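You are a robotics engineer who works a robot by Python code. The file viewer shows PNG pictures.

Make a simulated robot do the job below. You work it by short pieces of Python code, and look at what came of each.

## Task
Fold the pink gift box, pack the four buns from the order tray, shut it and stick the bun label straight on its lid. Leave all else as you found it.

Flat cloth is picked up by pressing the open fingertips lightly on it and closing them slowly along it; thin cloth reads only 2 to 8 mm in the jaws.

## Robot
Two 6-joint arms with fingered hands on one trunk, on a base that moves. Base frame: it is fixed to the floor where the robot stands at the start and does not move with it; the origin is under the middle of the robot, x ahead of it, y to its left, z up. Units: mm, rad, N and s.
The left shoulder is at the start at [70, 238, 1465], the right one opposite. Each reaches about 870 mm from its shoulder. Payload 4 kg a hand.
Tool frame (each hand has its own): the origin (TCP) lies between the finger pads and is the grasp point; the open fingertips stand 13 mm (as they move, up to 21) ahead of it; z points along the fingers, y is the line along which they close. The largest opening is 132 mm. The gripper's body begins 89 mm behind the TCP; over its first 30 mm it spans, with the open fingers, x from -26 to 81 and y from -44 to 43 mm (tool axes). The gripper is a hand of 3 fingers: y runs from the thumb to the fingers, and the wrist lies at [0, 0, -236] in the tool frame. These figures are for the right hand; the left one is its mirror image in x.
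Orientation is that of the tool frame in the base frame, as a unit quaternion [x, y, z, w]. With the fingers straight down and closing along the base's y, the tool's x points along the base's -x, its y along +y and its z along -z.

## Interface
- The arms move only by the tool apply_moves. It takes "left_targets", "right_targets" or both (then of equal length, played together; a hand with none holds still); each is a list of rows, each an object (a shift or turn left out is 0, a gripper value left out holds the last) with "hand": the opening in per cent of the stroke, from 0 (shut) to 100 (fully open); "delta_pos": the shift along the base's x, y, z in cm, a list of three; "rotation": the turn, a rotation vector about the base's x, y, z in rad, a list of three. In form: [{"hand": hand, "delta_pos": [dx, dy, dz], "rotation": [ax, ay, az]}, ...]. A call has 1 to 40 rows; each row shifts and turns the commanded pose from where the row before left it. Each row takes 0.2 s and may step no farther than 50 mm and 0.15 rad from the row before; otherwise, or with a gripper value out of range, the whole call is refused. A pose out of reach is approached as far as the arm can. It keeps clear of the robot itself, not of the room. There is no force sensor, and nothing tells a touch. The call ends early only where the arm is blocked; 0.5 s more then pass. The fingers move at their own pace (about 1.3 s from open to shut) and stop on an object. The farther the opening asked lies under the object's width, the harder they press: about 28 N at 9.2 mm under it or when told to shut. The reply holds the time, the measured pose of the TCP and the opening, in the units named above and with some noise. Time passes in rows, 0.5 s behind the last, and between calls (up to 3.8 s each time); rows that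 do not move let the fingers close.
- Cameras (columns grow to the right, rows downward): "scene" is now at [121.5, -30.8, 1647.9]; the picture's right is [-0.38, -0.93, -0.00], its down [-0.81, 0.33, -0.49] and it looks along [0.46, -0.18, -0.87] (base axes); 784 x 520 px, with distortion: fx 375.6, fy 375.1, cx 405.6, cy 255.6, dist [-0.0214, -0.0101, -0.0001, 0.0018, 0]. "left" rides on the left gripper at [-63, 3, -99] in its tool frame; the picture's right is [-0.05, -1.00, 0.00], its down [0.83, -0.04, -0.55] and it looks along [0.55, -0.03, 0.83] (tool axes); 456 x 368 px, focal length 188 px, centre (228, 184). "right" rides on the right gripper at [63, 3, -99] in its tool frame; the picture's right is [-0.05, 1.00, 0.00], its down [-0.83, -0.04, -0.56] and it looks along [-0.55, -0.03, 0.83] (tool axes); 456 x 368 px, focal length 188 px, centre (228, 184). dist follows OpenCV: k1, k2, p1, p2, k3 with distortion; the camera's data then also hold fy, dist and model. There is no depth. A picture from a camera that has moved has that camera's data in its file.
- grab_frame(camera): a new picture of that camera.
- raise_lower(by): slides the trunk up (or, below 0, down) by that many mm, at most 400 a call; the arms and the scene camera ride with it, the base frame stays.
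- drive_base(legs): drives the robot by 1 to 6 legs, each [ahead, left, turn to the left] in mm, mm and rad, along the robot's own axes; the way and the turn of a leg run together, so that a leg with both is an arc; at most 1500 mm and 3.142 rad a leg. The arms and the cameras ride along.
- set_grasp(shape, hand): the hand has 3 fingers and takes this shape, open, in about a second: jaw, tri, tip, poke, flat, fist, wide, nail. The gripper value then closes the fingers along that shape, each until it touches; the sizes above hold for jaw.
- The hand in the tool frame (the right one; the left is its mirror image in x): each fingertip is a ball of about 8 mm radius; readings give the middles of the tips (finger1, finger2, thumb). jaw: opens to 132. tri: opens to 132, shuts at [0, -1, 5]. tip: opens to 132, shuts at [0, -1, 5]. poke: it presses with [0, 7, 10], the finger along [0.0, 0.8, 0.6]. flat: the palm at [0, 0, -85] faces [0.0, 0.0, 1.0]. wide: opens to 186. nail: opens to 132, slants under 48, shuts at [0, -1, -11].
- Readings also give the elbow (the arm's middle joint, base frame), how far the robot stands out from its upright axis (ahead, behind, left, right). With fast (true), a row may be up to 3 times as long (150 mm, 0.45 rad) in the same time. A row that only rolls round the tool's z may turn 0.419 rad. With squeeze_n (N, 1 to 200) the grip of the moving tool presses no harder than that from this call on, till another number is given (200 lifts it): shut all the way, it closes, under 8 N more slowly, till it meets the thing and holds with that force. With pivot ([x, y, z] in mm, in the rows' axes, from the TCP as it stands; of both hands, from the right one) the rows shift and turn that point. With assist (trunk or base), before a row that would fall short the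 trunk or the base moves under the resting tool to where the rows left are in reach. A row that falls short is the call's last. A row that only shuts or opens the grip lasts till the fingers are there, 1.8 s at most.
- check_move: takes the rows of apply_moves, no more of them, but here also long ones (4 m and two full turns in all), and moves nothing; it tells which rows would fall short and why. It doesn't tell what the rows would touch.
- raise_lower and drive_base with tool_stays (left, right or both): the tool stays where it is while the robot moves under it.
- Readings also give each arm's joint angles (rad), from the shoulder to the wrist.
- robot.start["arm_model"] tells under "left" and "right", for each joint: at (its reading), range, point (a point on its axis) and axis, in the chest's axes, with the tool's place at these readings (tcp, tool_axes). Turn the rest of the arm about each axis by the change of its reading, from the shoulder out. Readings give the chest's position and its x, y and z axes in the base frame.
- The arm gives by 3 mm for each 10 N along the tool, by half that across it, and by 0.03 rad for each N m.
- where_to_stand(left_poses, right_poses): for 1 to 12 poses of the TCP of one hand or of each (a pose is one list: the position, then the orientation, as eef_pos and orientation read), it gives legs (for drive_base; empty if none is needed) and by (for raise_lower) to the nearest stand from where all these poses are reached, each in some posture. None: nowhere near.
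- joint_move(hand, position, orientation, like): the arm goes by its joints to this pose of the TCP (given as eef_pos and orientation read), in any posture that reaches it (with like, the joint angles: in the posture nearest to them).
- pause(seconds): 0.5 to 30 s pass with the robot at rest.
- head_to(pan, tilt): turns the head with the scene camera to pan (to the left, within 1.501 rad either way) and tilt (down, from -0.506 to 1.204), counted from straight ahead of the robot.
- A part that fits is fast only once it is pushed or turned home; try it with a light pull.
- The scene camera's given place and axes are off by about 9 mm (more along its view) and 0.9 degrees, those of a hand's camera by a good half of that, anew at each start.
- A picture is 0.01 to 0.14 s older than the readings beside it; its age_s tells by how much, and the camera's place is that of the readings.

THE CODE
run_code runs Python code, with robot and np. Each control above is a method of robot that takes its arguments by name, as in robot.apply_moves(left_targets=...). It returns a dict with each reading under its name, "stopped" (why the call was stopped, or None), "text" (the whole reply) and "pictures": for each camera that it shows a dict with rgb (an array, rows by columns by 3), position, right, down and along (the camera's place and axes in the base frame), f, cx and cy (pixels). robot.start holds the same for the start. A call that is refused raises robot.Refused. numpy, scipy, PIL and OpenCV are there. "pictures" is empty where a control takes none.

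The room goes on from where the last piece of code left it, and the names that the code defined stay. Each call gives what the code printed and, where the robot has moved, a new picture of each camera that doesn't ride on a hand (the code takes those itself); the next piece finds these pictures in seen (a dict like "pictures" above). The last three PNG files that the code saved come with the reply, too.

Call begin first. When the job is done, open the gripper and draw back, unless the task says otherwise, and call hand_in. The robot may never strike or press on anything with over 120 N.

Request:
begin()

```text
The code runs in /workdir/runs/start0.
clock: 0.0
left_eef_pos: [619.5, 24.6, 1021.9]
left_orientation: [0.0, 1.0, 0.0, -0.002]
left_grip_width: 131.8
left_shape: jaw
left_fingertips: [[-11.8, 73.9, 5.0], [12.6, 74.1, 4.3], [0.3, -75.5, 3.6]]
left_joint angles: [0.864, -0.363, 0.0, 0.661, -0.232, -1.557, 1.855]
left_elbow: [319.4, 122.5, 1293.0]
right_eef_pos: [372.6, -762.9, 1119.4]
right_orientation: [0.0, 1.0, 0.002, -0.002]
right_grip_width: 132.1
right_shape: jaw
right_fingertips: [[12.2, 73.6, 4.2], [-13.0, 74.4, 5.5], [0.5, -75.3, 4.1]]
right_joint angles: [0.417, 1.175, 0.0, 0.785, 1.005, -1.607, -2.283]
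right_elbow: [145.3, -532.7, 1363.3]
trunk travel left (down, up): [-910.0, 30.0]
robot x, y, heading: [-0.3, -1.2, 0.003]
stands out: [708.0, 235.0, 305.0, 847.0]
chest position: [5.0, -2.5, 1464.1]
chest axes: [[1.0, 0.0, -0.0027], [0.0, 1.0, 0.0021], [0.0027, -0.0021, 1.0]]
head pan, tilt: [-0.387, 1.054]
at 0 s; pictures: scene
```

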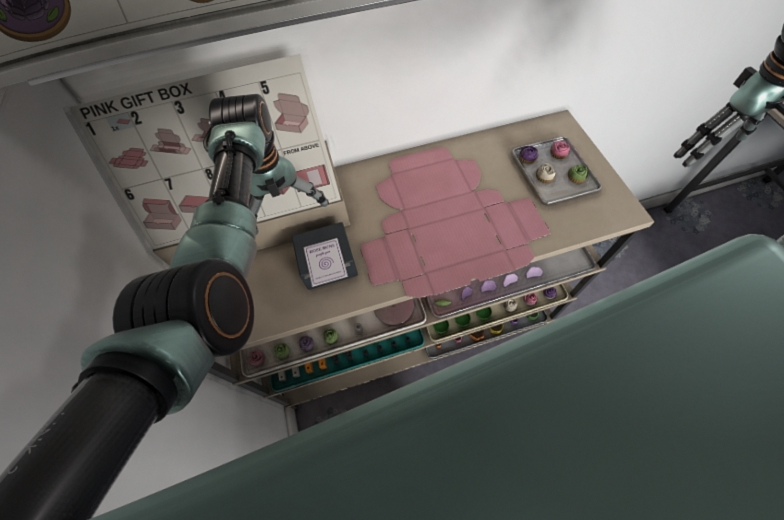

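```python
import numpy as np, cv2, time
from PIL import Image
print(robot.start.keys())
print(robot.start['text'])
for k,v in robot.start['pictures'].items():
    print(k,{a:(b if a!='rgb' else b.shape) for a,b in v.items()})
print(robot.start['arm_model'])
def save(rgb,name,scale=1,crop=None):
    im=Image.fromarray(np.asarray(rgb).astype(np.uint8))
    if crop: im=im.crop(crop)
    if scale!=1: im=im.resize((int(im.width*scale),int(im.height*scale)),Image.BICUBIC)
    im.save(name)
s=robot.start['pictures']['scene']
save(s['rgb'],'a.png',4,(60,50,360,290))
save(s['rgb'],'b.png',4,(340,110,660,330))
r=robot.grab_frame(camera='left')
print(r.keys())
save(r['pictures']['left']['rgb'],'c.png',2)
```

```text
dict_keys(['stopped', 'text', 'clock', 'left_eef_pos', 'left_orientation', 'left_grip_width', 'left_shape', 'left_fingertips', 'left_joint angles', 'left_elbow', 'right_eef_pos', 'right_orientation', 'right_grip_width', 'right_shape', 'right_fingertips', 'right_joint angles', 'right_elbow', 'trunk travel left (down, up)', 'robot x, y, heading', 'stands out', 'chest position', 'chest axes', 'head pan, tilt', 'pictures', 'arm_model'])
clock: 0.0
left_eef_pos: [619.5, 24.6, 1021.9]
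left_orientation: [0.0, 1.0, 0.0, -0.002]
left_grip_width: 131.8
left_shape: jaw
left_fingertips: [[-11.8, 73.9, 5.0], [12.6, 74.1, 4.3], [0.3, -75.5, 3.6]]
left_joint angles: [0.864, -0.363, 0.0, 0.661, -0.232, -1.557, 1.855]
left_elbow: [319.4, 122.5, 1293.0]
right_eef_pos: [372.6, -762.9, 1119.4]
right_orientation: [0.0, 1.0, 0.002, -0.002]
right_grip_width: 132.1
right_shape: jaw
right_fingertips: [[12.2, 73.6, 4.2], [-13.0, 74.4, 5.5], [0.5, -75.3, 4.1]]
right_joint angles: [0.417, 1.175, 0.0, 0.785, 1.005, -1.607, -2.283]
right_elbow: [145.3, -532.7, 1363.3]
trunk travel left (down, up): [-910.0, 30.0]
robot x, y, heading: [-0.3, -1.2, 0.003]
stands out: [708.0, 235.0, 305.0, 847.0]
chest position: [5.0, -2.5, 1464.1]
chest axes: [[1.0, 0.0, -0.0027], [0.0, 1.0, 0.0021], [0.0027, -0.0021, 1.0]]
head pan, tilt: [-0.387, 1.054]
scene {'position': array([ 121.5,  -30.8, 1647.9]), 'right': array([-3.775e-01, -9.260e-01, -9.000e-04]), 'down': array([-0.8065,  0.3292, -0.4911]), 'along': array([ 0.4551, -0.1846, -0.8711]), 'f': 375.6, 'cx': 405.6, 'cy': 255.6, 'fy': 375.1, 'dist': array([-0.0214, -0.0101, -0.0001,  0.0018,  0.    ]), 'model': 'radial', 'age_s': 0.018, 'rgb': (520, 784, 3)}
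right {'position': array([ 309.8, -758.5, 1219.7]), 'right': array([0.0516, 0.9987, 0.0024]), 'down': array([ 0.8318, -0.0444,  0.5533]), 'along': array([ 0.5527, -0.0265, -0.8329]), 'f': 188.0, 'cx': 228.0, 'cy': 184.0, 'age_s': 0.02, 'rgb': (368, 456, 3)}
left {'position': array([ 684.1,   30.6, 1120.9]), 'right': array([ 0.0521, -0.9986, -0.0013]), 'down': array([-0.8302, -0.044 ,  0.5558]), 'along': array([-0.5551, -0.0279, -0.8314]), 'f': 188.0, 'cx': 228.0, 'cy': 184.0, 'age_s': 0.021, 'rgb': (368, 456, 3)}
{'left': {'at': [0.86411, -0.36373, 0.0, 0.66148, -0.23248, -1.55753, 1.85598], 'range': [[-1.15192, 2.96706], [-0.40143, 2.56563], [0.0, 0.0], [0.03491, 2.51327], [-2.86234, 2.86234], [-2.00713, 2.00713], [-3.00197, 3.00197]], 'point': [[66.1, 170.9, 0.3], [66.1, 240.7, 0.1], [134.6, 206.4, -58.0], [313.8, 126.4, -170.7], [408.5, 91.4, -200.7], [614.4, 31.2, -202.5], [614.6, 31.0, -257.5]], 'axis': [[0.0, -1.0, 0.0021], [0.6472, 0.0016, 0.7623], [0.0, 0.0, 0.0], [-0.2712, -0.9341, 0.2322], [-0.9598, 0.2807, 0.0085], [-0.2807, -0.9598, 0.0019], [-0.0041, 0.0032, 1.0]], 'slides': [False, False, False, False, False, False, False], 'tcp': [615.4, 30.5, -438.9], 'tool_axes': [[-1.0, -0.0007, -0.0041], [-0.0007, 1.0, -0.0032], [0.0041, -0.0032, -1.0]]}, 'right': {'at': [0.41731, 1.17513, 0.0, 0.78557, 1.00496, -1.60727, -2.28254], 'range': [[-1.15192, 2.96706], [-0.40143, 2.56563], [0.0, 0.0], [0.03491, 2.51327], [-2.86234, 2.86234], [-2.00713, 2.00713], [-3.00197, 3.00197]], 'point': [[66.1, -164.8, 1.0], [66.1, -234.6, 1.1], [81.2, -323.4, -32.5], [143.8, -530.6, -98.9], [204.2, -616.0, -110.8], [366.5, -755.9, -102.0], [366.7, -756.1, -157.0]], 'axis': [[0.0, -1.0, 0.0021], [-0.9131, -0.0009, -0.4077], [0.0, 0.0, 0.0], [-0.3762, -0.3836, 0.8434], [0.7569, -0.6523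, 0.0409], [-0.6528, -0.7575, -0.0001], [0.0034, -0.0028, -1.0]], 'slides': [False, False, False, False, False, False, False], 'tcp': [367.3, -756.6, -338.4], 'tool_axes': [[-1.0, -0.0005, -0.0034], [-0.0004, 1.0, -0.0028], [0.0034, -0.0028, -1.0]]}}
dict_keys(['stopped', 'text', 'taken', 'pictures'])
at 0 s; pictures: a.png, b.png, c.png
```

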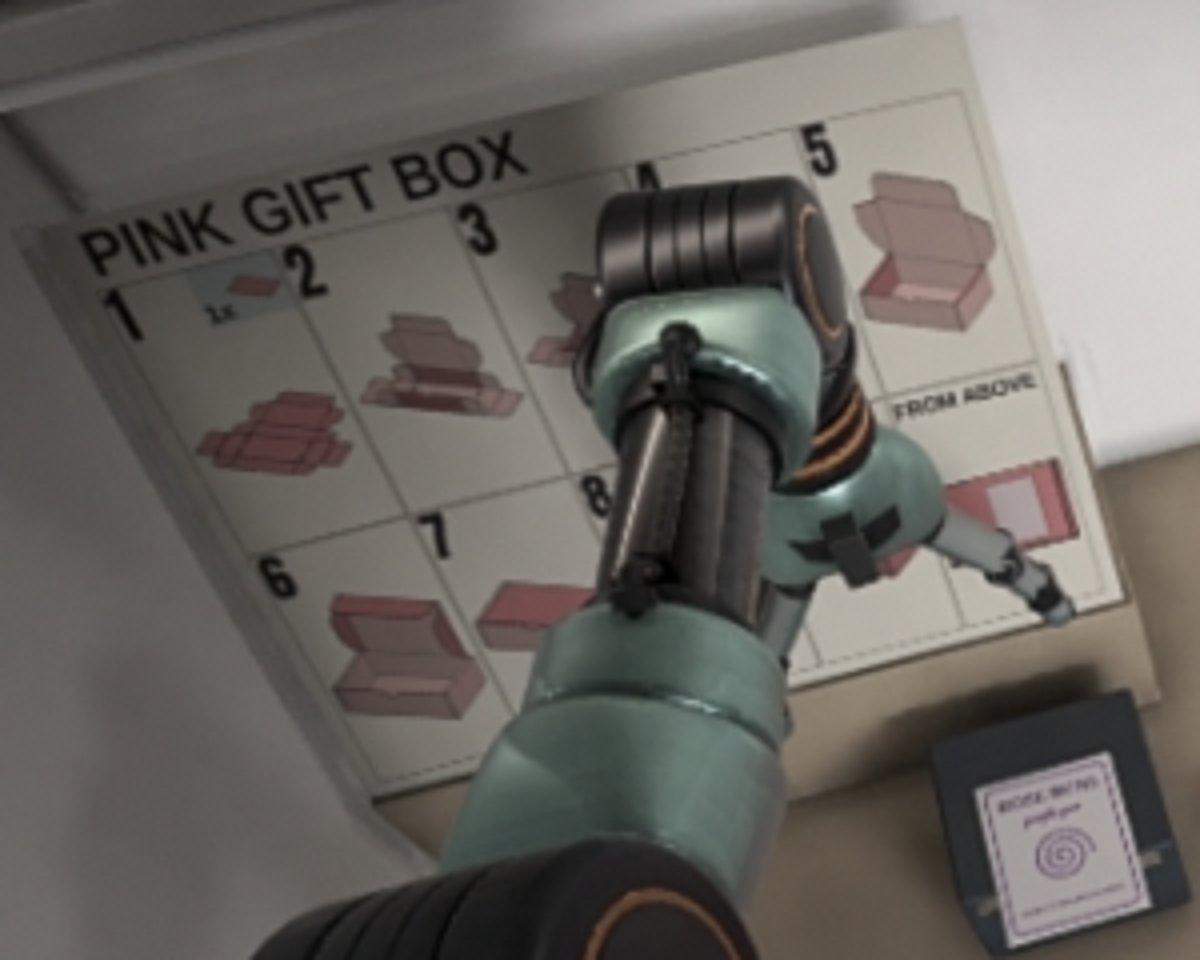

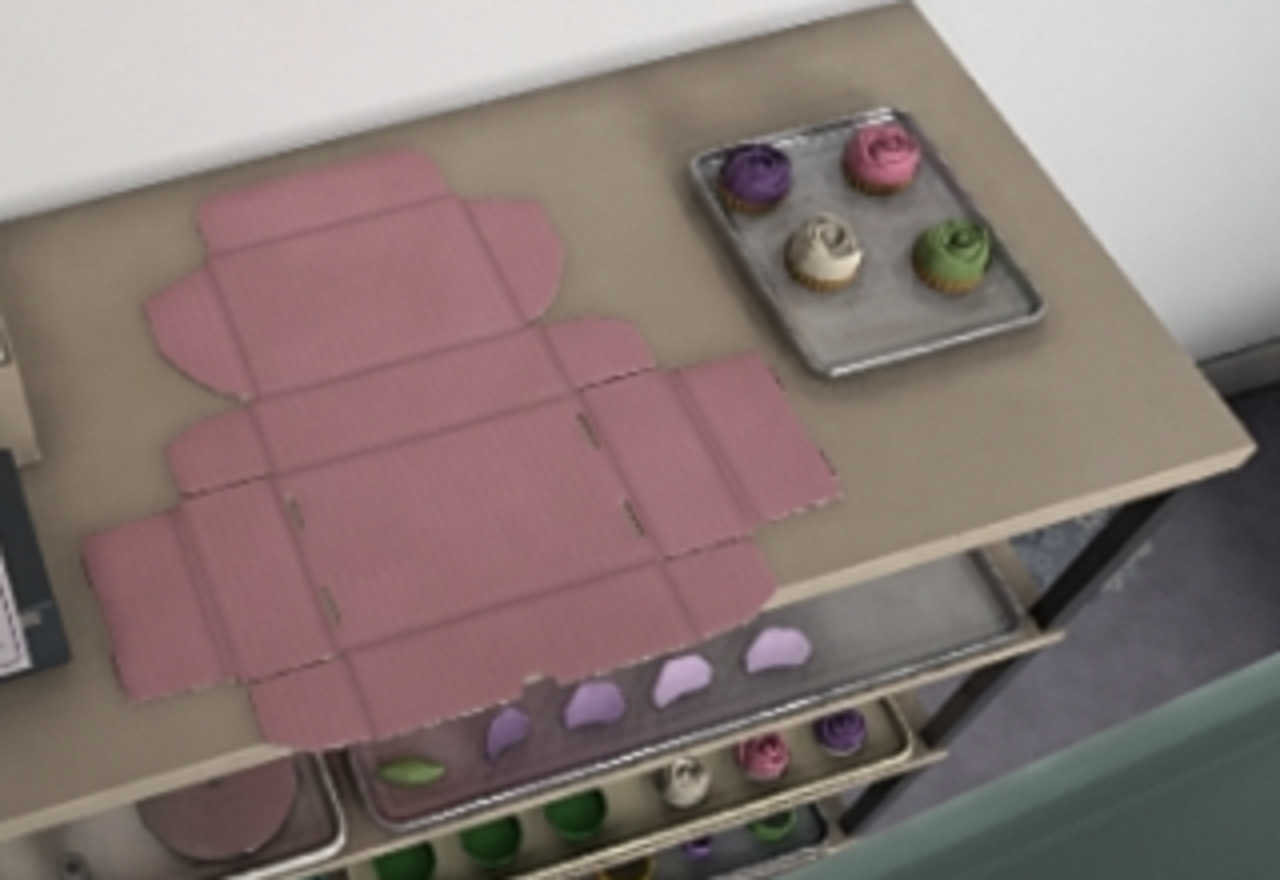

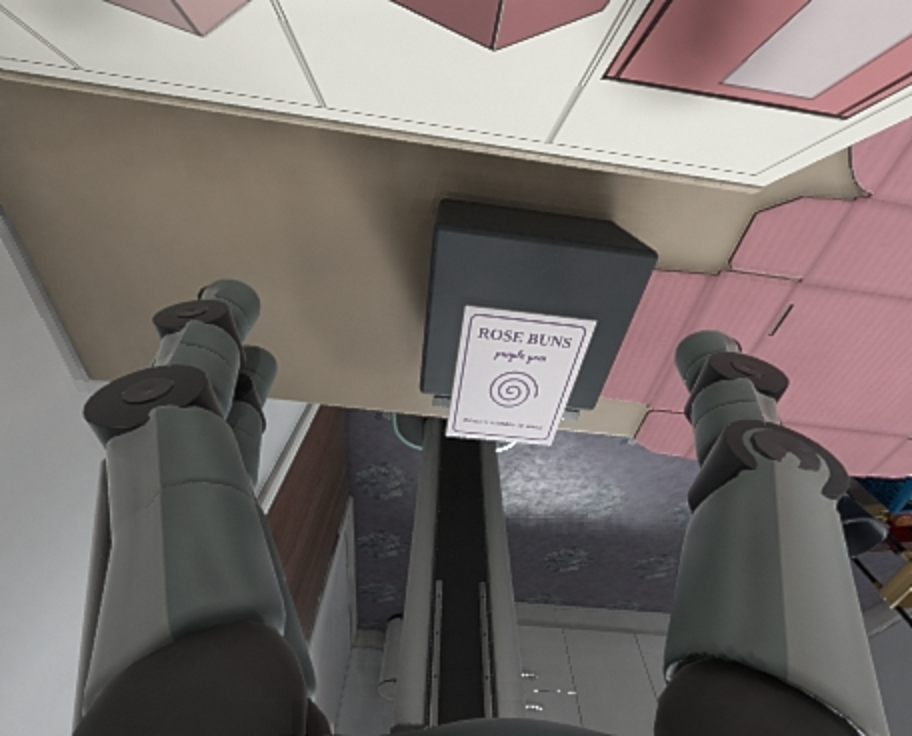

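```python
from scipy.spatial.transform import Rotation as Rot
import json, pickle
ST={}
def upd(r):
    for k,v in r.items():
        if k not in('pictures','text'): ST[k]=v
    return r
upd(robot.start)
def grab(c):
    r=robot.grab_frame(camera=c); return r['pictures'][c]
def ray(p,u,v):
    x=(u-p['cx'])/p['f']; y=(v-p['cy'])/p.get('fy',p['f'])
    if 'dist' in p:
        K=np.array([[p['f'],0,p['cx']],[0,p['fy'],p['cy']],[0,0,1.]])
        x,y=cv2.undistortPoints(np.array([[[u,v]]],float),K,np.array(p['dist'],float))[0,0]
    d=x*np.array(p['right'])+y*np.array(p['down'])+np.array(p['along'])
    return np.array(p['position'],float),d/np.linalg.norm(d)
def onz(p,u,v,z):
    o,d=ray(p,u,v); return o+d*(z-o[2])/d[2]
def proj(p,X):
    X=np.atleast_2d(np.array(X,float))-p['position']
    c=np.stack([X@p['right'],X@p['down'],X@p['along']],1)
    if 'dist' in p:
        K=np.array([[p['f'],0,p['cx']],[0,p['fy'],p['cy']],[0,0,1.]])
        return cv2.projectPoints(c,np.zeros(3),np.zeros(3),K,np.array(p['dist'],float))[0][:,0]
    return np.stack([p['cx']+p['f']*c[:,0]/c[:,2],p['cy']+p['f']*c[:,1]/c[:,2]],1)
def tri(obs):
    A=np.zeros((3,3));b=np.zeros(3);R=[]
    for p,u,v in obs:
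        o,d=ray(p,u,v);M=np.eye(3)-np.outer(d,d);A+=M;b+=M@o;R.append((o,M))
    X=np.linalg.solve(A,b)
    return X,[round(float(np.linalg.norm(M@(X-o))),1) for o,M in R]
ims=[]
for pan,tilt in [(0.9,0.7),(-1.2,0.7),(-0.2,0.4)]:
    r=upd(robot.head_to(pan=pan,tilt=tilt))
    ims.append(grab('scene'))
for i,p in enumerate(ims): save(p['rgb'],f'h{i}.png')
r=upd(robot.head_to(pan=-0.3,tilt=1.0))
print(r['text'])
```

```text
clock: 7.3
left_eef_pos: [619.8, 24.5, 1022.2]
left_orientation: [0.0, 1.0, 0.0, -0.002]
left_grip_width: 131.8
left_shape: jaw
left_fingertips: [[-11.8, 73.9, 5.0], [12.6, 74.1, 4.3], [0.3, -75.5, 3.6]]
left_joint angles: [0.867, -0.363, 0.0, 0.656, -0.232, -1.557, 1.857]
left_elbow: [315.5, 122.2, 1293.9]
right_eef_pos: [372.2, -762.9, 1119.7]
right_orientation: [0.0, 1.0, 0.003, -0.002]
right_grip_width: 132.1
right_shape: jaw
right_fingertips: [[12.2, 73.6, 4.2], [-13.0, 74.4, 5.5], [0.5, -75.3, 4.1]]
right_joint angles: [0.421, 1.175, 0.0, 0.784, 1.002, -1.611, -2.285]
right_elbow: [150.2, -532.7, 1364.6]
trunk travel left (down, up): [-910.0, 30.0]
robot x, y, heading: [-0.3, -1.2, 0.003]
stands out: [709.0, 235.0, 305.0, 847.0]
chest position: [5.0, -2.5, 1464.1]
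chest axes: [[1.0, 0.0, -0.0027], [0.0, 1.0, 0.0021], [0.0027, -0.0021, 1.0]]
head pan, tilt: [-0.3, 1.0]
at 7 s; pictures: scene, h0.png, h1.png, h2.png
```

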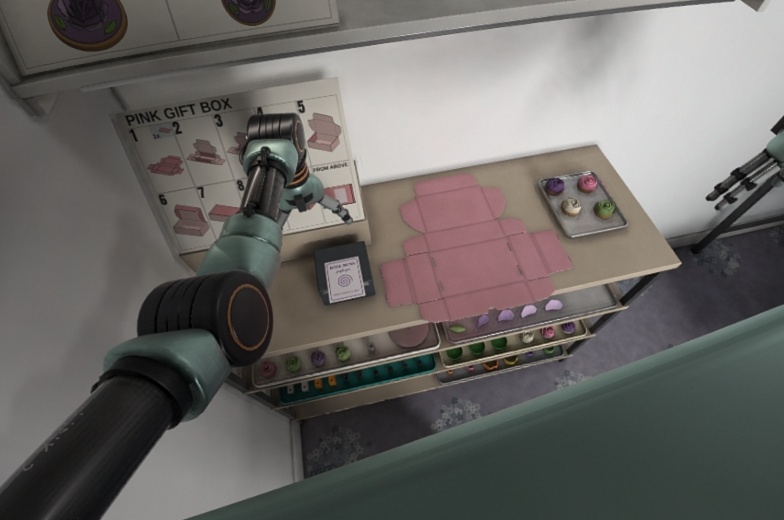

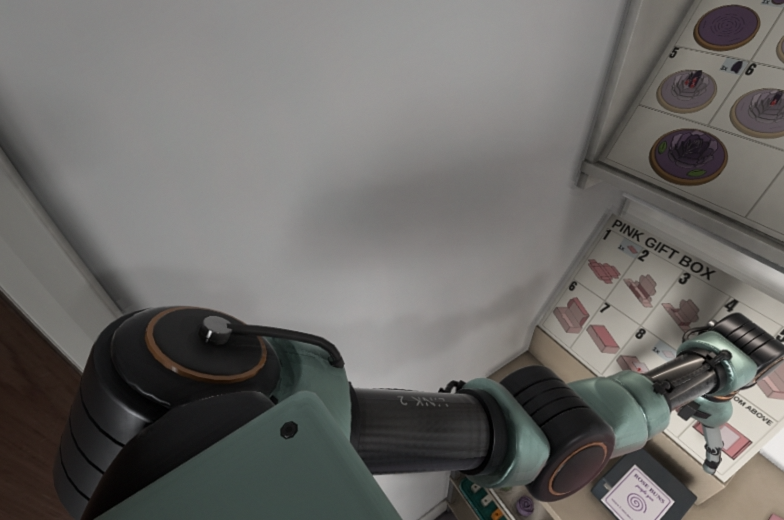

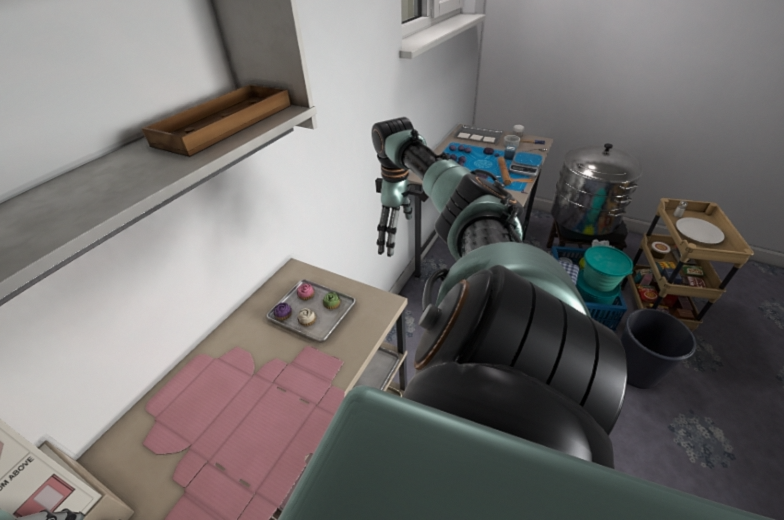

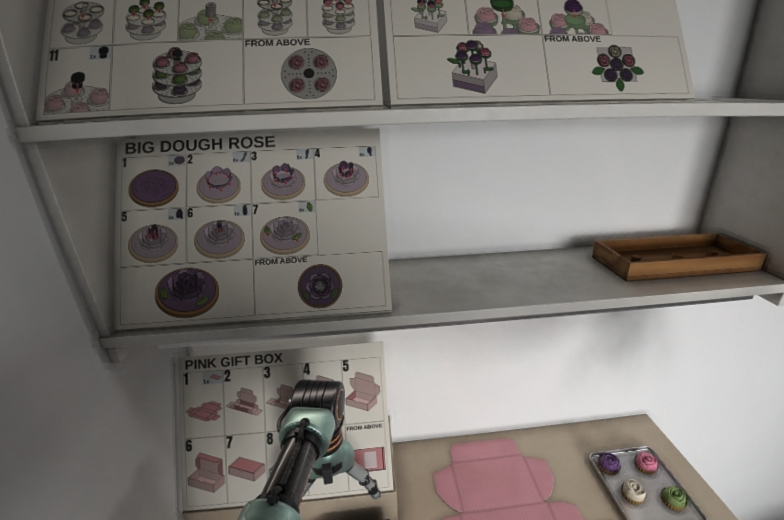

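```python
s0=robot.start['pictures']['scene']; l0=robot.start['pictures']['left']
def sc(u,v,k,o=(0,0)): return ((u+0.5)/k-0.5+o[0],(v+0.5)/k-0.5+o[1])
for a,b in [((975,785),(465,305)),((1112,752),(597,320)),((1147,918),(553,443)),((1008,948),(445,436))]:
    print('label',tri([(s0,*sc(*a,4,(60,50))),(l0,*sc(*b,2))]))
# blank points
for a,b in [((250,685),(648,410)),((185,495),(733,270)),((245,400),(868,197)),((298,510),(783,320))]:
    print('blank',tri([(s0,*sc(*a,4,(340,110))),(l0,*sc(*b,2))]))
print('card corner',tri([(s0,*sc(1122,603,4,(60,50))),(l0,*sc(757,187,2))]))
for z in (750,780,800):
    print(z,[onz(s0,*uv,z).round() for uv in [(568,110),(653,221),(240,347),(337,167)]])
```

```text
label (array([601.67465019,  20.34657068, 936.16827111]), [1.7, 1.7])
label (array([595.0768492 , -55.35754332, 931.84221583]), [3.2, 3.2])
label (array([493.42604241, -46.63226745, 926.25857703]), [1.7, 1.7])
label (array([501.17413705,  28.72989718, 931.21655585]), [0.5, 0.5])
blank (array([ 472.38943794, -160.48767171,  857.03589343]), [5.3, 5.3])
blank (array([ 606.30629736, -172.47012939,  862.14918757]), [4.1, 4.1])
blank (array([ 657.85161836, -234.02945361,  864.18380128]), [3.9, 3.9])
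blank (array([ 569.5260096 , -232.51161194,  860.0459659 ]), [5.5, 5.5])
card corner (array([669.20677893, -89.74320934, 960.97148576]), [3.2, 3.2])
750 [array([ 922., -977.,  750.]), array([ 425., -933.,  750.]), array([506., 248., 750.]), array([ 973., -141.,  750.])]
780 [array([ 896., -945.,  780.]), array([ 415., -903.,  780.]), array([494., 239., 780.]), array([ 944., -138.,  780.])]
800 [array([ 878., -924.,  800.]), array([ 408., -883.,  800.]), array([485., 233., 800.]), array([ 925., -135.,  800.])]
at 7 s; pictures: none, as the robot has not moved
```

```python
def pose(h): return np.array(ST[h+'_eef_pos'],float),Rot.from_quat(ST[h+'_orientation'])
CMD={}
def sync(h=None):
    for k in ([h] if h else ['left','right']): CMD[k]=pose(k)
sync()
def brief(r=None):
    for h in('left','right'):
        p,R=pose(h); cp,cR=CMD[h]
        print(h,p.round(1),'z',R.apply([0,0,1]).round(2),'y',R.apply([0,1,0]).round(2),'w',ST[h+'_grip_width'],'err',(p-cp).round(1),round((R*cR.inv()).magnitude(),3),'j',np.round(ST[h+'_joint angles'],2))
    if ST.get('stopped'): print('STOPPED',ST['stopped'])
def seg(p0,R0,p1,R1,step,rstep,n=None):
    rv=(R1*R0.inv()).as_rotvec()
    if n is None: n=max(1,int(np.ceil(max(np.linalg.norm(p1-p0)/step,np.linalg.norm(rv)/rstep)-1e-9)))
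    return [(p0+(p1-p0)*(i+1)/n,Rot.from_rotvec(rv*(i+1)/n)*R0) for i in range(n)]
def torows(h,poses,grips=None):
    p,R=CMD[h];rows=[]
    for i,(q,S) in enumerate(poses):
        row={'delta_pos':[float(x) for x in (q-p)/10],'rotation':[float(x) for x in (S*R.inv()).as_rotvec()]}
        if grips is not None and grips[i] is not None: row['hand']=float(grips[i])
        rows.append(row);p,R=q,S
    return rows
LAST={}
def play(L=None,R=None,gl=None,gr=None,**kw):
    n=max(len(L or []),len(R or []))
    P={'left':L,'right':R};G={'left':gl,'right':gr}
    for h in P:
        if P[h]:
            P[h]=list(P[h])+[P[h][-1]]*(n-len(P[h]))
            if G[h] is not None:
                G[h]=list(G[h])+[None]*(n-len(G[h])) if hasattr(G[h],'__len__') else [G[h]]*n
    for i in range(0,n,40):
        a={h+'_targets':torows(h,P[h][i:i+40],None if G[h] is None else G[h][i:i+40]) for h in P if P[h]}
        r=upd(robot.apply_moves(**a,**kw));LAST['r']=r
        if r.get('stopped'):
            print('STOPPED:',r['stopped']);print(r['text'][:600])
            for h in P:
                if P[h]: sync(h)
            return False
        for h in P:
            if P[h]: CMD[h]=P[h][i:i+40][-1]
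    return True
def path(h,wps,step=30,rstep=0.12):
    p,R=CMD[h];out=[]
    for w in wps:
        q,S=w if isinstance(w,tuple) else (w,None)
        q=p if q is None else np.array(q,float); S=R if S is None else S
        out+=seg(p,R,q,S,step,rstep);p,R=q,S
    return out
def go(h,*wps,grip=None,step=30,rstep=0.12,**kw):
    P=path(h,wps,step,rstep)
    return play(L=P,gl=grip,**kw) if h=='left' else play(R=P,gr=grip,**kw)
def rel(h,d,**kw): return go(h,CMD[h][0]+np.array(d,float),**kw)
def chk(h,*wps):
    p,R=CMD[h];P=[]
    for w in wps:
        q,S=w if isinstance(w,tuple) else (w,None)
        q=p if q is None else np.array(q,float); S=R if S is None else S
        P.append((q,S));p,R=q,S
    r=robot.check_move(**{h+'_targets':torows(h,P)});return r['text']
print(chk('left',[430,100,1080]))
go('left',[520,30,1060],[420,90,1060])
brief();print(LAST['r']['text']); print(LAST['r']['pictures'].keys())
r=upd(robot.head_to(pan=0.0,tilt=0.8))
```

```text
left hand would fall short: row 1 (row 1: the arm would meet the robot's body; short by 208.0 mm and 0.0 rad; no clear posture reaches the last pose from here; it does with the base -200.0 mm ahead and 0.0 to the left; with assist the robot looks for a place from which the rows are in reach)
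left fingertips at the last pose, as now bent (base frame): [[441.0, 177.0, 1076.0], [417.0, 177.0, 1076.0], [429.0, 28.0, 1077.0]]
STOPPED: stopped in row 2 (right hand): the arm was blocked; the commanded pose is now the measured one
clock: 8.1
left_eef_pos: [619.7, 26.1, 1024.3]
left_orientation: [0.0, 1.0, 0.0, -0.002]
left_grip_width: 131.8
left_shape: jaw
left_fingertips: [[-11.8, 73.9, 5.0], [12.6, 74.1, 4.3], [0.3, -75.5, 3.6]]
left_joint angles: [0.857, -0.365, 0.0, 0.677, -0.236, -1.569, 1.852]
left_elbow: [316.6, 122.5, 1291.9]
left hand out of reach, approached as far as the arm can: row 1 (row 1: the arm would meet the robot's body; short by 23.0 mm and 0.0 rad)
right_eef_pos: [372.1, -762.9, 1119.8]
right_orientation: [0.0, 1.0, 0.002, -0.002]
right_grip_width: 132.1
right_shape: jaw
right_fingertips: [[12.2, 7
left [ 619.7   26.1 1024.3] z [-0.  0. -1.] y [0. 1. 0.] w 131.8 err [0. 0. 0.] 0.0 j [ 0.86 -0.36  0.    0.68 -0.24 -1.57  1.85]
right [ 372.1 -762.9 1119.8] z [-0.  0. -1.] y [0. 1. 0.] w 132.1 err [-0.1  0.   0.1] 0.002 j [ 0.42  1.18  0.    0.78  1.   -1.61 -2.28]
STOPPED stopped in row 2 (right hand): the arm was blocked; the commanded pose is now the measured one
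clock: 8.1
left_eef_pos: [619.7, 26.1, 1024.3]
left_orientation: [0.0, 1.0, 0.0, -0.002]
left_grip_width: 131.8
left_shape: jaw
left_fingertips: [[-11.8, 73.9, 5.0], [12.6, 74.1, 4.3], [0.3, -75.5, 3.6]]
left_joint angles: [0.857, -0.365, 0.0, 0.677, -0.236, -1.569, 1.852]
left_elbow: [316.6, 122.5, 1291.9]
left hand out of reach, approached as far as the arm can: row 1 (row 1: the arm would meet the robot's body; short by 23.0 mm and 0.0 rad)
right_eef_pos: [372.1, -762.9, 1119.8]
right_orientation: [0.0, 1.0, 0.002, -0.002]
right_grip_width: 132.1
right_shape: jaw
right_fingertips: [[12.2, 73.6, 4.2], [-13.0, 74.4, 5.5], [0.5, -75.3, 4.1]]
right_joint angles: [0.419, 1.176, 0.0, 0.784, 1.004, -1.609, -2.283]
right_elbow: [150.2, -532.7, 1364.6]
left joints allow a turn about the tool's z of: [4.712, -1.047]
trunk travel left (down, up): [-910.0, 30.0]
robot x, y, heading: [-0.3, -1.2, 0.003]
stands out: [708.0, 235.0, 305.0, 847.0]
chest position: [5.1, -2.5, 1464.1]
chest axes: [[1.0, 0.0, -0.0027], [0.0, 1.0, 0.0021], [0.0027, -0.0021, 1.0]]
head pan, tilt: [-0.3, 1.0]
stopped in row 2 (right hand): the arm was blocked; the commanded pose is now the measured one
dict_keys([])
at 9 s; pictures: scene
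```

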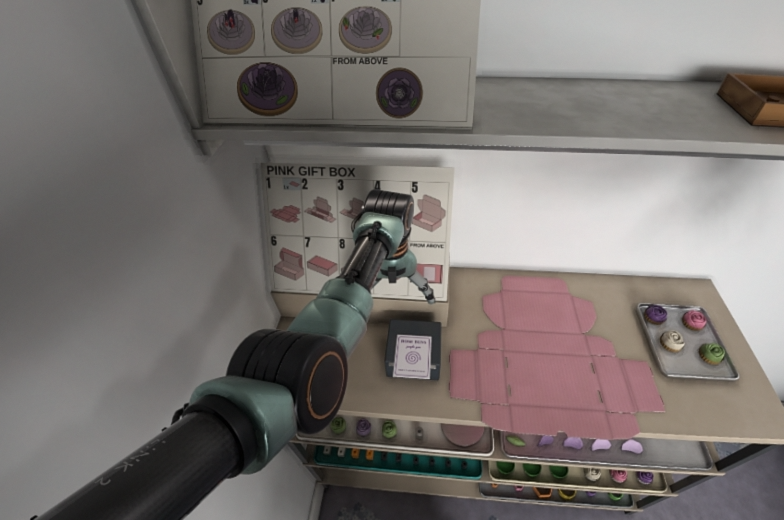

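```python
from scipy.optimize import least_squares
AM=robot.start['arm_model']
def fk_c(h,q,full=False):
    m=AM[h];R=Rot.identity();t=np.zeros(3);pts=[]
    for i in range(7):
        a=np.array(m['axis'][i]);p=np.array(m['point'][i])
        pts.append(R.apply(p)+t)
        if np.linalg.norm(a)<.5: continue
        Ri=Rot.from_rotvec(a/np.linalg.norm(a)*(q[i]-m['at'][i]))
        t=t+R.apply(p-Ri.apply(p));R=R*Ri
    P=R.apply(m['tcp'])+t; S=R*Rot.from_matrix(np.array(m['tool_axes']).T)
    return (P,S,np.array(pts)) if full else (P,S)
def chest(): return np.array(ST['chest position'],float),Rot.from_matrix(np.array(ST['chest axes']).T)
def fk(h,q,ch=None,full=False):
    c,C=ch or chest();o=fk_c(h,q,True)
    return (C.apply(o[0])+c,C*o[1],C.apply(o[2])+c) if full else (C.apply(o[0])+c,C*o[1])
IDX=[0,1,3,4,5,6]
def ik(h,P,S,q0=None,ch=None):
    q0=np.array(ST[h+'_joint angles'] if q0 is None else q0,float)
    rg=np.array(AM[h]['range'])[IDX]
    def f(x):
        q=np.zeros(7);q[IDX]=x;p,R=fk(h,q,ch)
        return np.r_[p-P,200*(R*S.inv()).as_rotvec()]
    s=least_squares(f,np.clip(q0[IDX],rg[:,0]+1e-3,rg[:,1]-1e-3),bounds=(rg[:,0],rg[:,1]),xtol=1e-5,ftol=1e-5)
    q=np.zeros(7);q[IDX]=s.x
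    return q,float(np.linalg.norm(s.fun))
for h in('left','right'):
    print(fk(h,ST[h+'_joint angles'])[0],pose(h)[0])
    print(fk_c(h,np.zeros(7),True)[2].round(1),fk_c(h,np.zeros(7))[0],fk_c(h,np.zeros(7))[1].as_matrix().round(2))
s1=seen['scene']
print({k:v for k,v in s1.items() if k!='rgb'})
print(chk('left',[600,100,1024]))
print(chk('left',[560,140,1024]))
print(chk('left',[560,140,1024],[450,180,1024]))
# wall/table corner
for uv in [(281,318),(712,279),(783,441),(450,266),(320,407)]: print(uv,onz(s1,*uv,860).round())
```

```text
[ 617.73537514   29.5493718  1024.645401  ] [ 619.6   26.  1024.3]
[[ 6.610e+01  1.709e+02  3.000e-01]
 [ 6.610e+01  2.407e+02  1.000e-01]
 [ 6.630e+01  2.405e+02 -9.600e+01]
 [ 9.690e+01  2.401e+02 -3.203e+02]
 [ 6.720e+01  2.398e+02 -4.213e+02]
 [ 6.780e+01  2.394e+02 -6.358e+02]
 [ 6.790e+01  2.393e+02 -6.908e+02]] [  68.49719411  238.85614989 -872.23662152] [[-0.  1.  0.]
 [ 1.  0. -0.]
 [-0.  0. -1.]]
[ 371.02773309 -758.6428638  1123.77561732] [ 373.6 -761.1 1120.6]
[[  66.1 -164.8    1. ]
 [  66.1 -234.6    1.1]
 [  66.3 -234.9  -95. ]
 [  96.8 -235.3 -319.4]
 [  67.2 -235.5 -420.4]
 [  67.8 -236.  -634.8]
 [  67.9 -236.1 -689.8]] [  68.41169924 -236.47410496 -871.23951351] [[-0.  1.  0.]
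 [ 1.  0. -0.]
 [-0.  0. -1.]]
{'position': array([ 143.9,   -3.5, 1668.5]), 'right': array([ 6.0e-04, -1.0e+00, -2.1e-03]), 'down': array([-0.7198,  0.001 , -0.6942]), 'along': array([ 0.6942,  0.0019, -0.7198]), 'f': 375.6, 'cx': 405.6, 'cy': 255.6, 'fy': 375.1, 'dist': array([-0.0214, -0.0101, -0.0001,  0.0018,  0.    ]), 'model': 'radial', 'age_s': 0.031}
every row is in reach
left fingertips at the last pose, as now bent (base frame): [[610.0, 177.0, 1019.0], [586.0, 177.0, 1019.0], [598.0, 28.0, 1020.0]]
left hand would fall short: row 1 (row 1: the arm would meet the robot's body; short by 115.0 mm and 0.0 rad; another posture of the arm reaches the last pose; with assist the robot looks for a place from which the rows are in reach)
left fingertips at the last pose, as now bent (base frame): [[570.0, 217.0, 1019.0], [546.0, 217.0, 1019.0], [558.0, 68.0, 1020.0]]
left hand would fall short: row 1, 2 (row 1: the arm would meet the robot's body; short by 115.0 mm and 0.0 rad; no clear posture reaches the last pose from here; it does with the base -100.0 mm ahead and 0.0 to the left; it does with the tool turned by [-0.262, 0.0, 0.0] rad about the base axes; with assist the robot looks for a place from which the rows are in reach)
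left fingertips at the last pose, as now bent (base frame): [[460.0, 257.0, 1019.0], [436.0, 257.0, 1019.0], [448.0, 108.0, 1020.0]]
(281, 318) [699. 321. 860.]
(712, 279) [ 829. -876.  860.]
(783, 441) [ 385. -786.  860.]
(450, 266) [ 881. -131.  860.]
(320, 407) [468. 184. 860.]
at 9 s; pictures: scene
```

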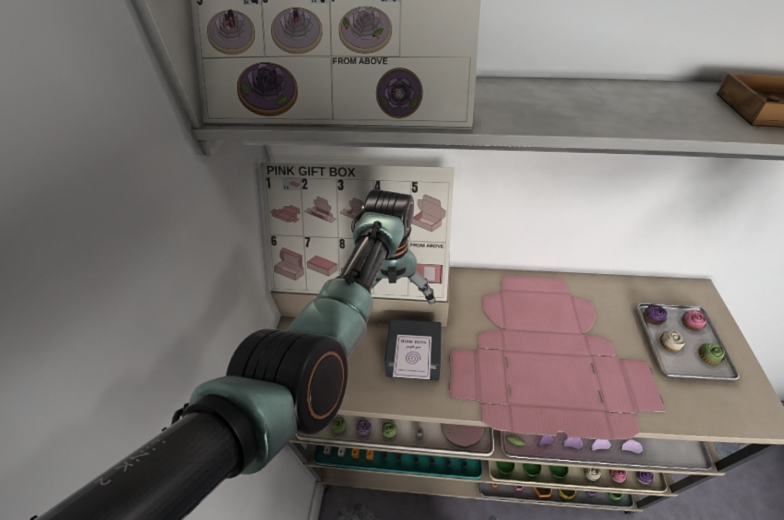

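```python
r=upd(robot.drive_base(legs=[[-150,0,0]]));print(r['stopped'])
r=upd(robot.drive_base(legs=[[0,-330,0],[0,0,-0.068]]));print(r['stopped'])
sync();brief();print(ST['robot x, y, heading'],ST['chest position'])
r=upd(robot.head_to(pan=0.55,tilt=0.62))
```

```text
stopped in leg 1: the robot was blocked; the commanded pose is now the measured one
None
left [ 590.8 -354.  1023.8] z [-0.  0. -1.] y [0.07 1.   0.  ] w 131.8 err [0. 0. 0.] 0.0 j [ 0.87 -0.36  0.    0.67 -0.23 -1.57  1.85]
right [  285.  -1124.6  1120.4] z [-0.  0. -1.] y [0.08 1.   0.  ] w 132.1 err [0. 0. 0.] 0.0 j [ 0.42  1.17  0.    0.78  1.   -1.61 -2.28]
[-22.0, -334.6, -0.076] [-27.4, -340.9, 1462.8]
at 16 s; pictures: scene
```

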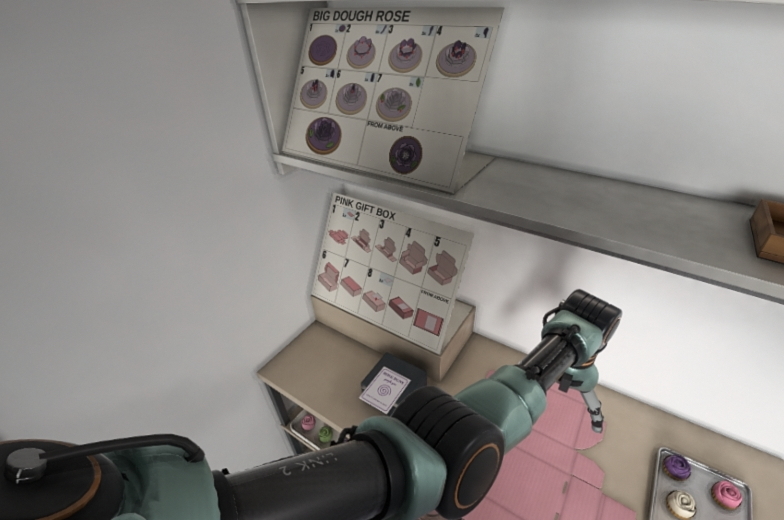

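```python
l=grab('left'); save(l['rgb'],'a.png',2)
s=seen['scene']; save(s['rgb'],'b.png',6,(300,180,490,360))
r=upd(robot.head_to(pan=1.5,tilt=1.0)); s2=grab('scene')
print(r['text'])
```

```text
clock: 17.7
left_eef_pos: [591.4, -353.5, 1024.0]
left_orientation: [0.037, 0.999, 0.001, -0.002]
left_grip_width: 131.8
left_shape: jaw
left_fingertips: [[-11.8, 73.9, 5.0], [12.6, 74.1, 4.3], [0.3, -75.5, 3.6]]
left_joint angles: [0.866, -0.36, 0.0, 0.668, -0.23, -1.566, 1.852]
left_elbow: [295.8, -233.8, 1293.0]
right_eef_pos: [285.5, -1123.0, 1120.3]
right_orientation: [0.037, 0.999, 0.001, -0.001]
right_grip_width: 132.1
right_shape: jaw
right_fingertips: [[12.2, 73.6, 4.2], [-13.0, 74.4, 5.5], [0.5, -75.3, 4.1]]
right_joint angles: [0.422, 1.173, 0.0, 0.785, 1.0, -1.613, -2.283]
right_elbow: [79.5, -876.1, 1363.3]
trunk travel left (down, up): [-910.0, 30.0]
robot x, y, heading: [-22.0, -334.6, -0.076]
stands out: [709.0, 256.0, 305.0, 846.0]
chest position: [-25.5, -340.0, 1463.9]
chest axes: [[0.9972, -0.0743, -0.0027], [0.0743, 0.9972, 0.0021], [0.0025, -0.0023, 1.0]]
head pan, tilt: [1.499, 1.0]
at 18 s; pictures: scene, a.png, b.png
```

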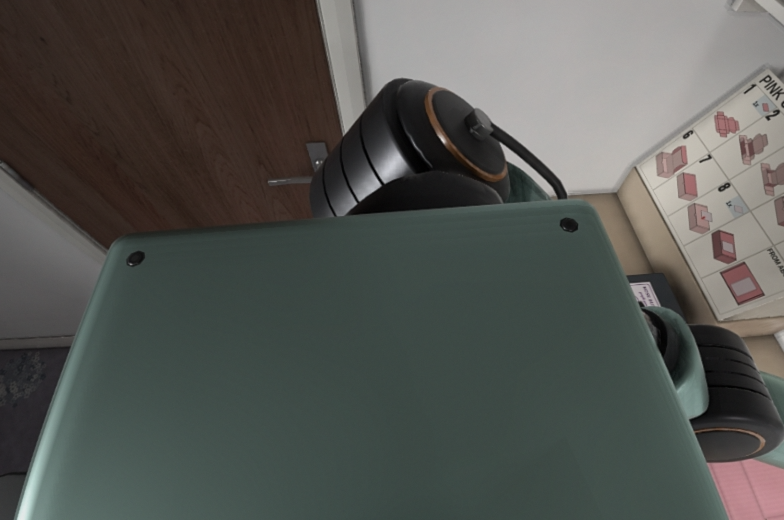

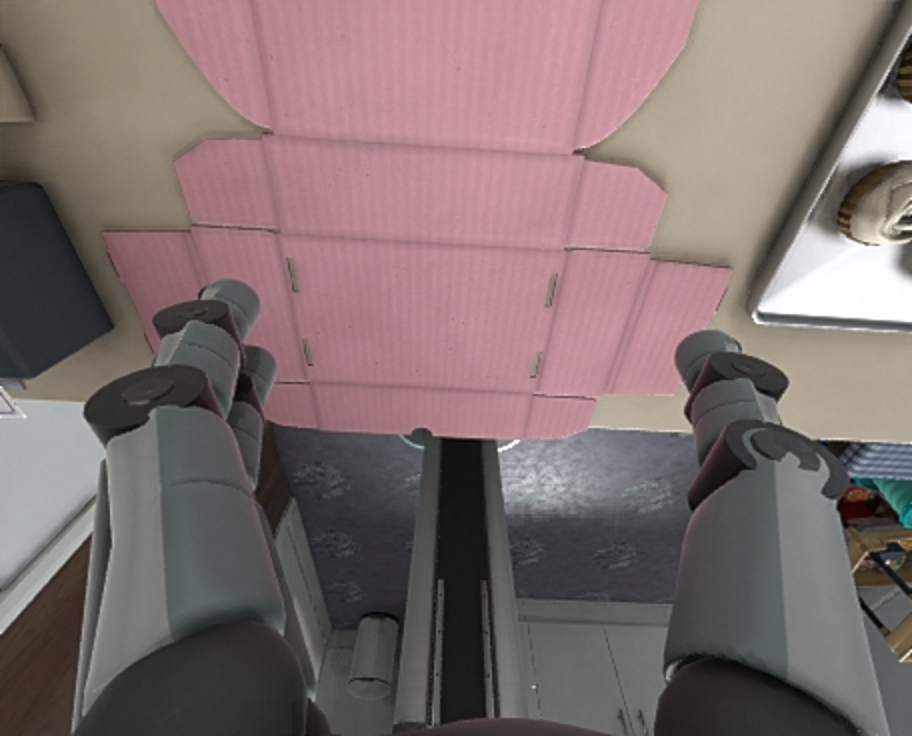

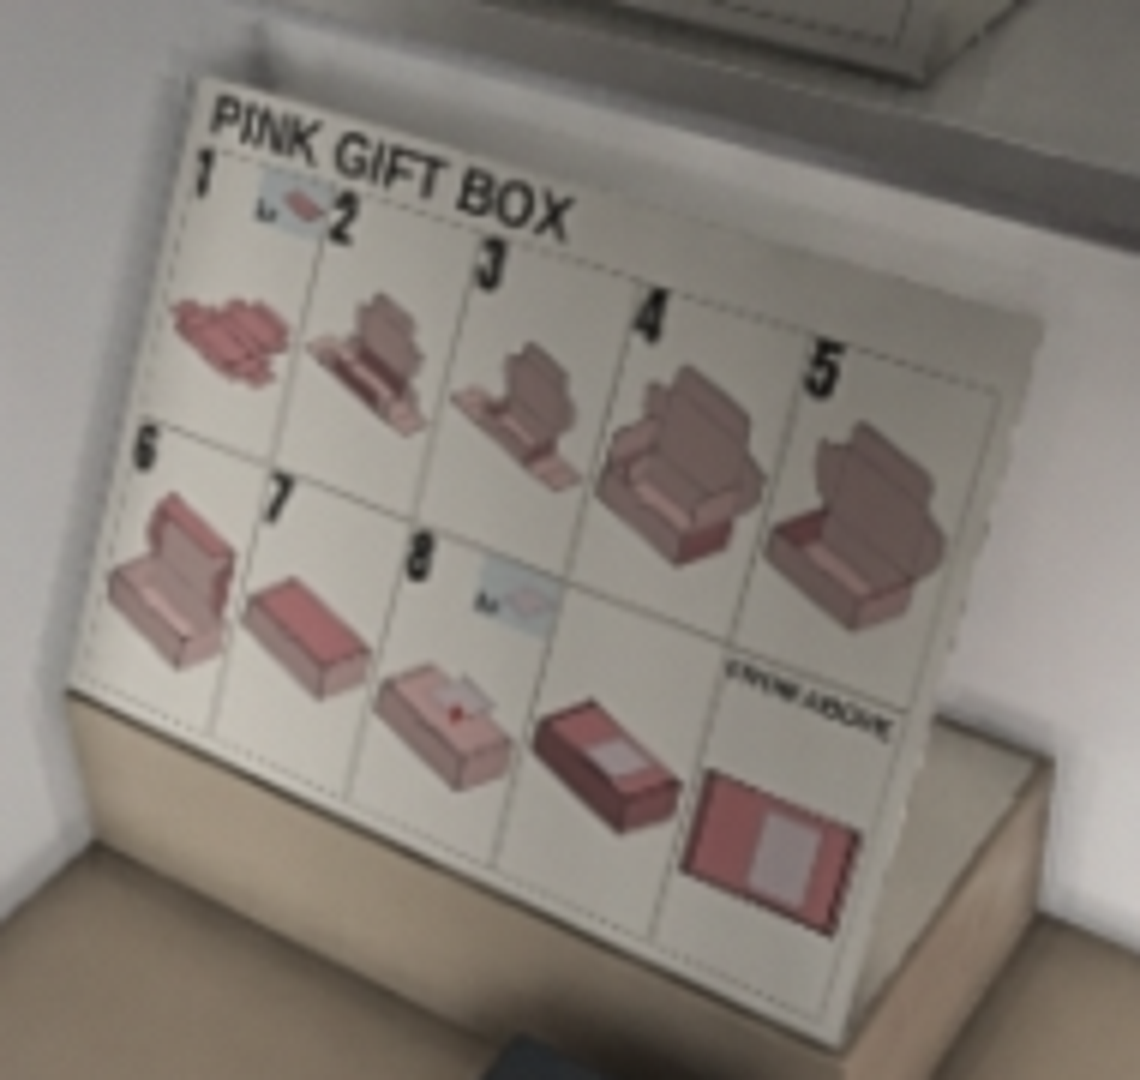

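```python
def ori(z,y):
    z=np.array(z,float);z/=np.linalg.norm(z);y=np.array(y,float);y=y-z*(y@z);y/=np.linalg.norm(y)
    return Rot.from_matrix(np.array([np.cross(y,z),y,z]).T)
def simq(h,P,ch=None,q0=None,every=1):
    q=np.array(ST[h+'_joint angles'] if q0 is None else q0);out=[]
    for p,R in P[::every]+[P[-1]]:
        q,e=ik(h,p,R,q,ch);out.append(np.r_[q,e])
    return np.array(out)
np.set_printoptions(precision=2,suppress=True,linewidth=160)
sA=s
# card corners + shelf from two scene views
for n,a,b in [('card TL',(260,165),(332,193)),('card TR',(453,168),(474,232)),('card BR',(447,302),(441,353)),('card BL',(272,291),(311,294)),('shelf L front top',(194,129),(272,155)),('rose BR',(473,127),(454,192))]:
    print(n,tri([(s1,*a),(sA,*b)]))
R0=CMD['left'][1]
Rz=lambda a:Rot.from_rotvec([0,0,a]); Ry=lambda a:Rot.from_rotvec([0,a,0]); Rx=lambda a:Rot.from_rotvec([a,0,0])
Rb=ori([0.75,0,-0.66],[0,-1,0])
wps=[([540,-200,1080],None),([480,-60,1080],Rz(1.6)*R0),([480,-20,1080],ori([0,0,-1],[0,-1,0])),([530,40,1100],Rb)]
P=path('left',wps);print(simq('left',P,every=4));print(chk('left',*wps))
```

```text
card TL (array([ 854.14,  316.13, 1222.59]), [3.3, 3.3])
card TR (array([ 828.23, -102.18, 1228.97]), [2.5, 2.5])
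card BR (array([675.66, -98.28, 968.42]), [4.8, 4.8])
card BL (array([704.8 , 317.31, 969.35]), [2.7, 2.7])
shelf L front top (array([ 680.23,  323.91, 1392.9 ]), [1.0, 1.0])
rose BR (array([ 669.71, -102.91, 1400.16]), [0.5, 0.5])
[[  0.78  -0.34   0.     0.86  -0.25  -1.67   1.79   0.  ]
 [  0.57  -0.21   0.     1.37  -0.19  -1.96   1.61   0.  ]
 [  0.48  -0.09   0.     1.56  -0.1   -2.01   1.91  10.07]
 [  0.4    0.03   0.     1.67   0.03  -2.01   2.38  18.17]
 [  0.33   0.19   0.     1.76   0.24  -2.01   2.88  20.2 ]
 [  0.3    0.12   0.     1.78  -0.05  -2.01   3.    62.24]
 [  0.22  -0.13   0.     1.95  -0.59  -2.01   3.   130.31]
 [  0.17  -0.32   0.     2.13  -0.91  -2.01   3.   198.14]
 [  0.16  -0.4    0.     2.27  -1.08  -2.01   3.   266.28]
 [  0.18  -0.4    0.     2.39  -1.03  -2.01   3.   301.85]
 [  0.17  -0.4    0.     2.5   -0.9   -1.93   3.   335.33]
 [  0.14  -0.4    0.     2.51  -0.85  -1.87   3.   344.8 ]]
left hand would fall short: row 2, 3, 4 (row 2: joint 5 at its end (1 is at the shoulder); short by 148.0 mm and 1.553 rad; another posture of the arm reaches the last pose; with assist the robot looks for a place from which the rows are in reach)
left fingertips at the last pose, as now bent (base frame): [[525.0, -33.0, 1089.0], [541.0, -33.0, 1107.0], [532.0, 116.0, 1099.0]]
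at 18 s; pictures: scene
```

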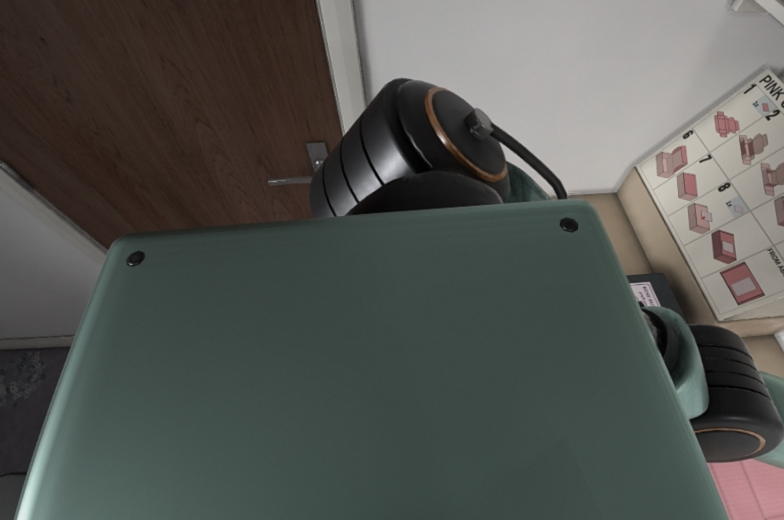

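```python
Rb=ori([0.5,0,-0.86],[0,-1,0])
wps=[([570,-200,1040],None),([540,-60,1040],Rz(-1.6)*Ry(-0.15)*R0),([560,0,1040],ori([0.2,0,-1],[0,-1,0])),([600,40,1085],Rb)]
P=path('left',wps);print(simq('left',P,every=4));t=chk('left',*wps);print(t)
if t.startswith('every'):
    go('left',*wps);brief()
    l=grab('left');save(l['rgb'][::-1,::-1],'a.png',3)
r=upd(robot.head_to(pan=0.3,tilt=0.8))
```

```text
[[ 0.8  -0.33  0.    0.79 -0.23 -1.63  1.8   0.  ]
 [ 0.63 -0.18  0.    1.17 -0.15 -1.81  1.64  0.  ]
 [ 0.56 -0.05  0.    1.32 -0.02 -1.86  1.25  0.  ]
 [ 0.51  0.07  0.    1.4   0.14 -1.87  0.78  0.  ]
 [ 0.48  0.2   0.    1.42  0.31 -1.88  0.32  0.  ]
 [ 0.47  0.29  0.    1.41  0.4  -1.87 -0.15  0.  ]
 [ 0.46  0.3   0.    1.42  0.34 -1.84 -0.62  0.  ]
 [ 0.43  0.33  0.    1.46  0.32 -1.78 -1.08  0.  ]
 [ 0.38  0.38  0.    1.5   0.36 -1.69 -1.52  0.  ]
 [ 0.28  0.56  0.    1.63  0.51 -1.38 -1.47  0.  ]]
every row is in reach
left fingertips at the last pose, as now bent (base frame): [[591.0, -33.0, 1076.0], [612.0, -33.0, 1088.0], [601.0, 116.0, 1083.0]]
left [ 597.8   40.9 1085. ] z [ 0.5   0.   -0.87] y [ 0. -1. -0.] w 131.8 err [-2.2  0.9  0. ] 0.006 j [ 0.27  0.57  0.    1.65  0.52 -1.38 -1.46]
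right [  286.  -1121.   1119.9] z [-0.  0. -1.] y [ 0.07  1.   -0.  ] w 132.1 err [ 1.   3.6 -0.5] 0.003 j [ 0.43  1.17  0.    0.78  0.99 -1.61 -2.29]
at 28 s; pictures: scene, a.png
```

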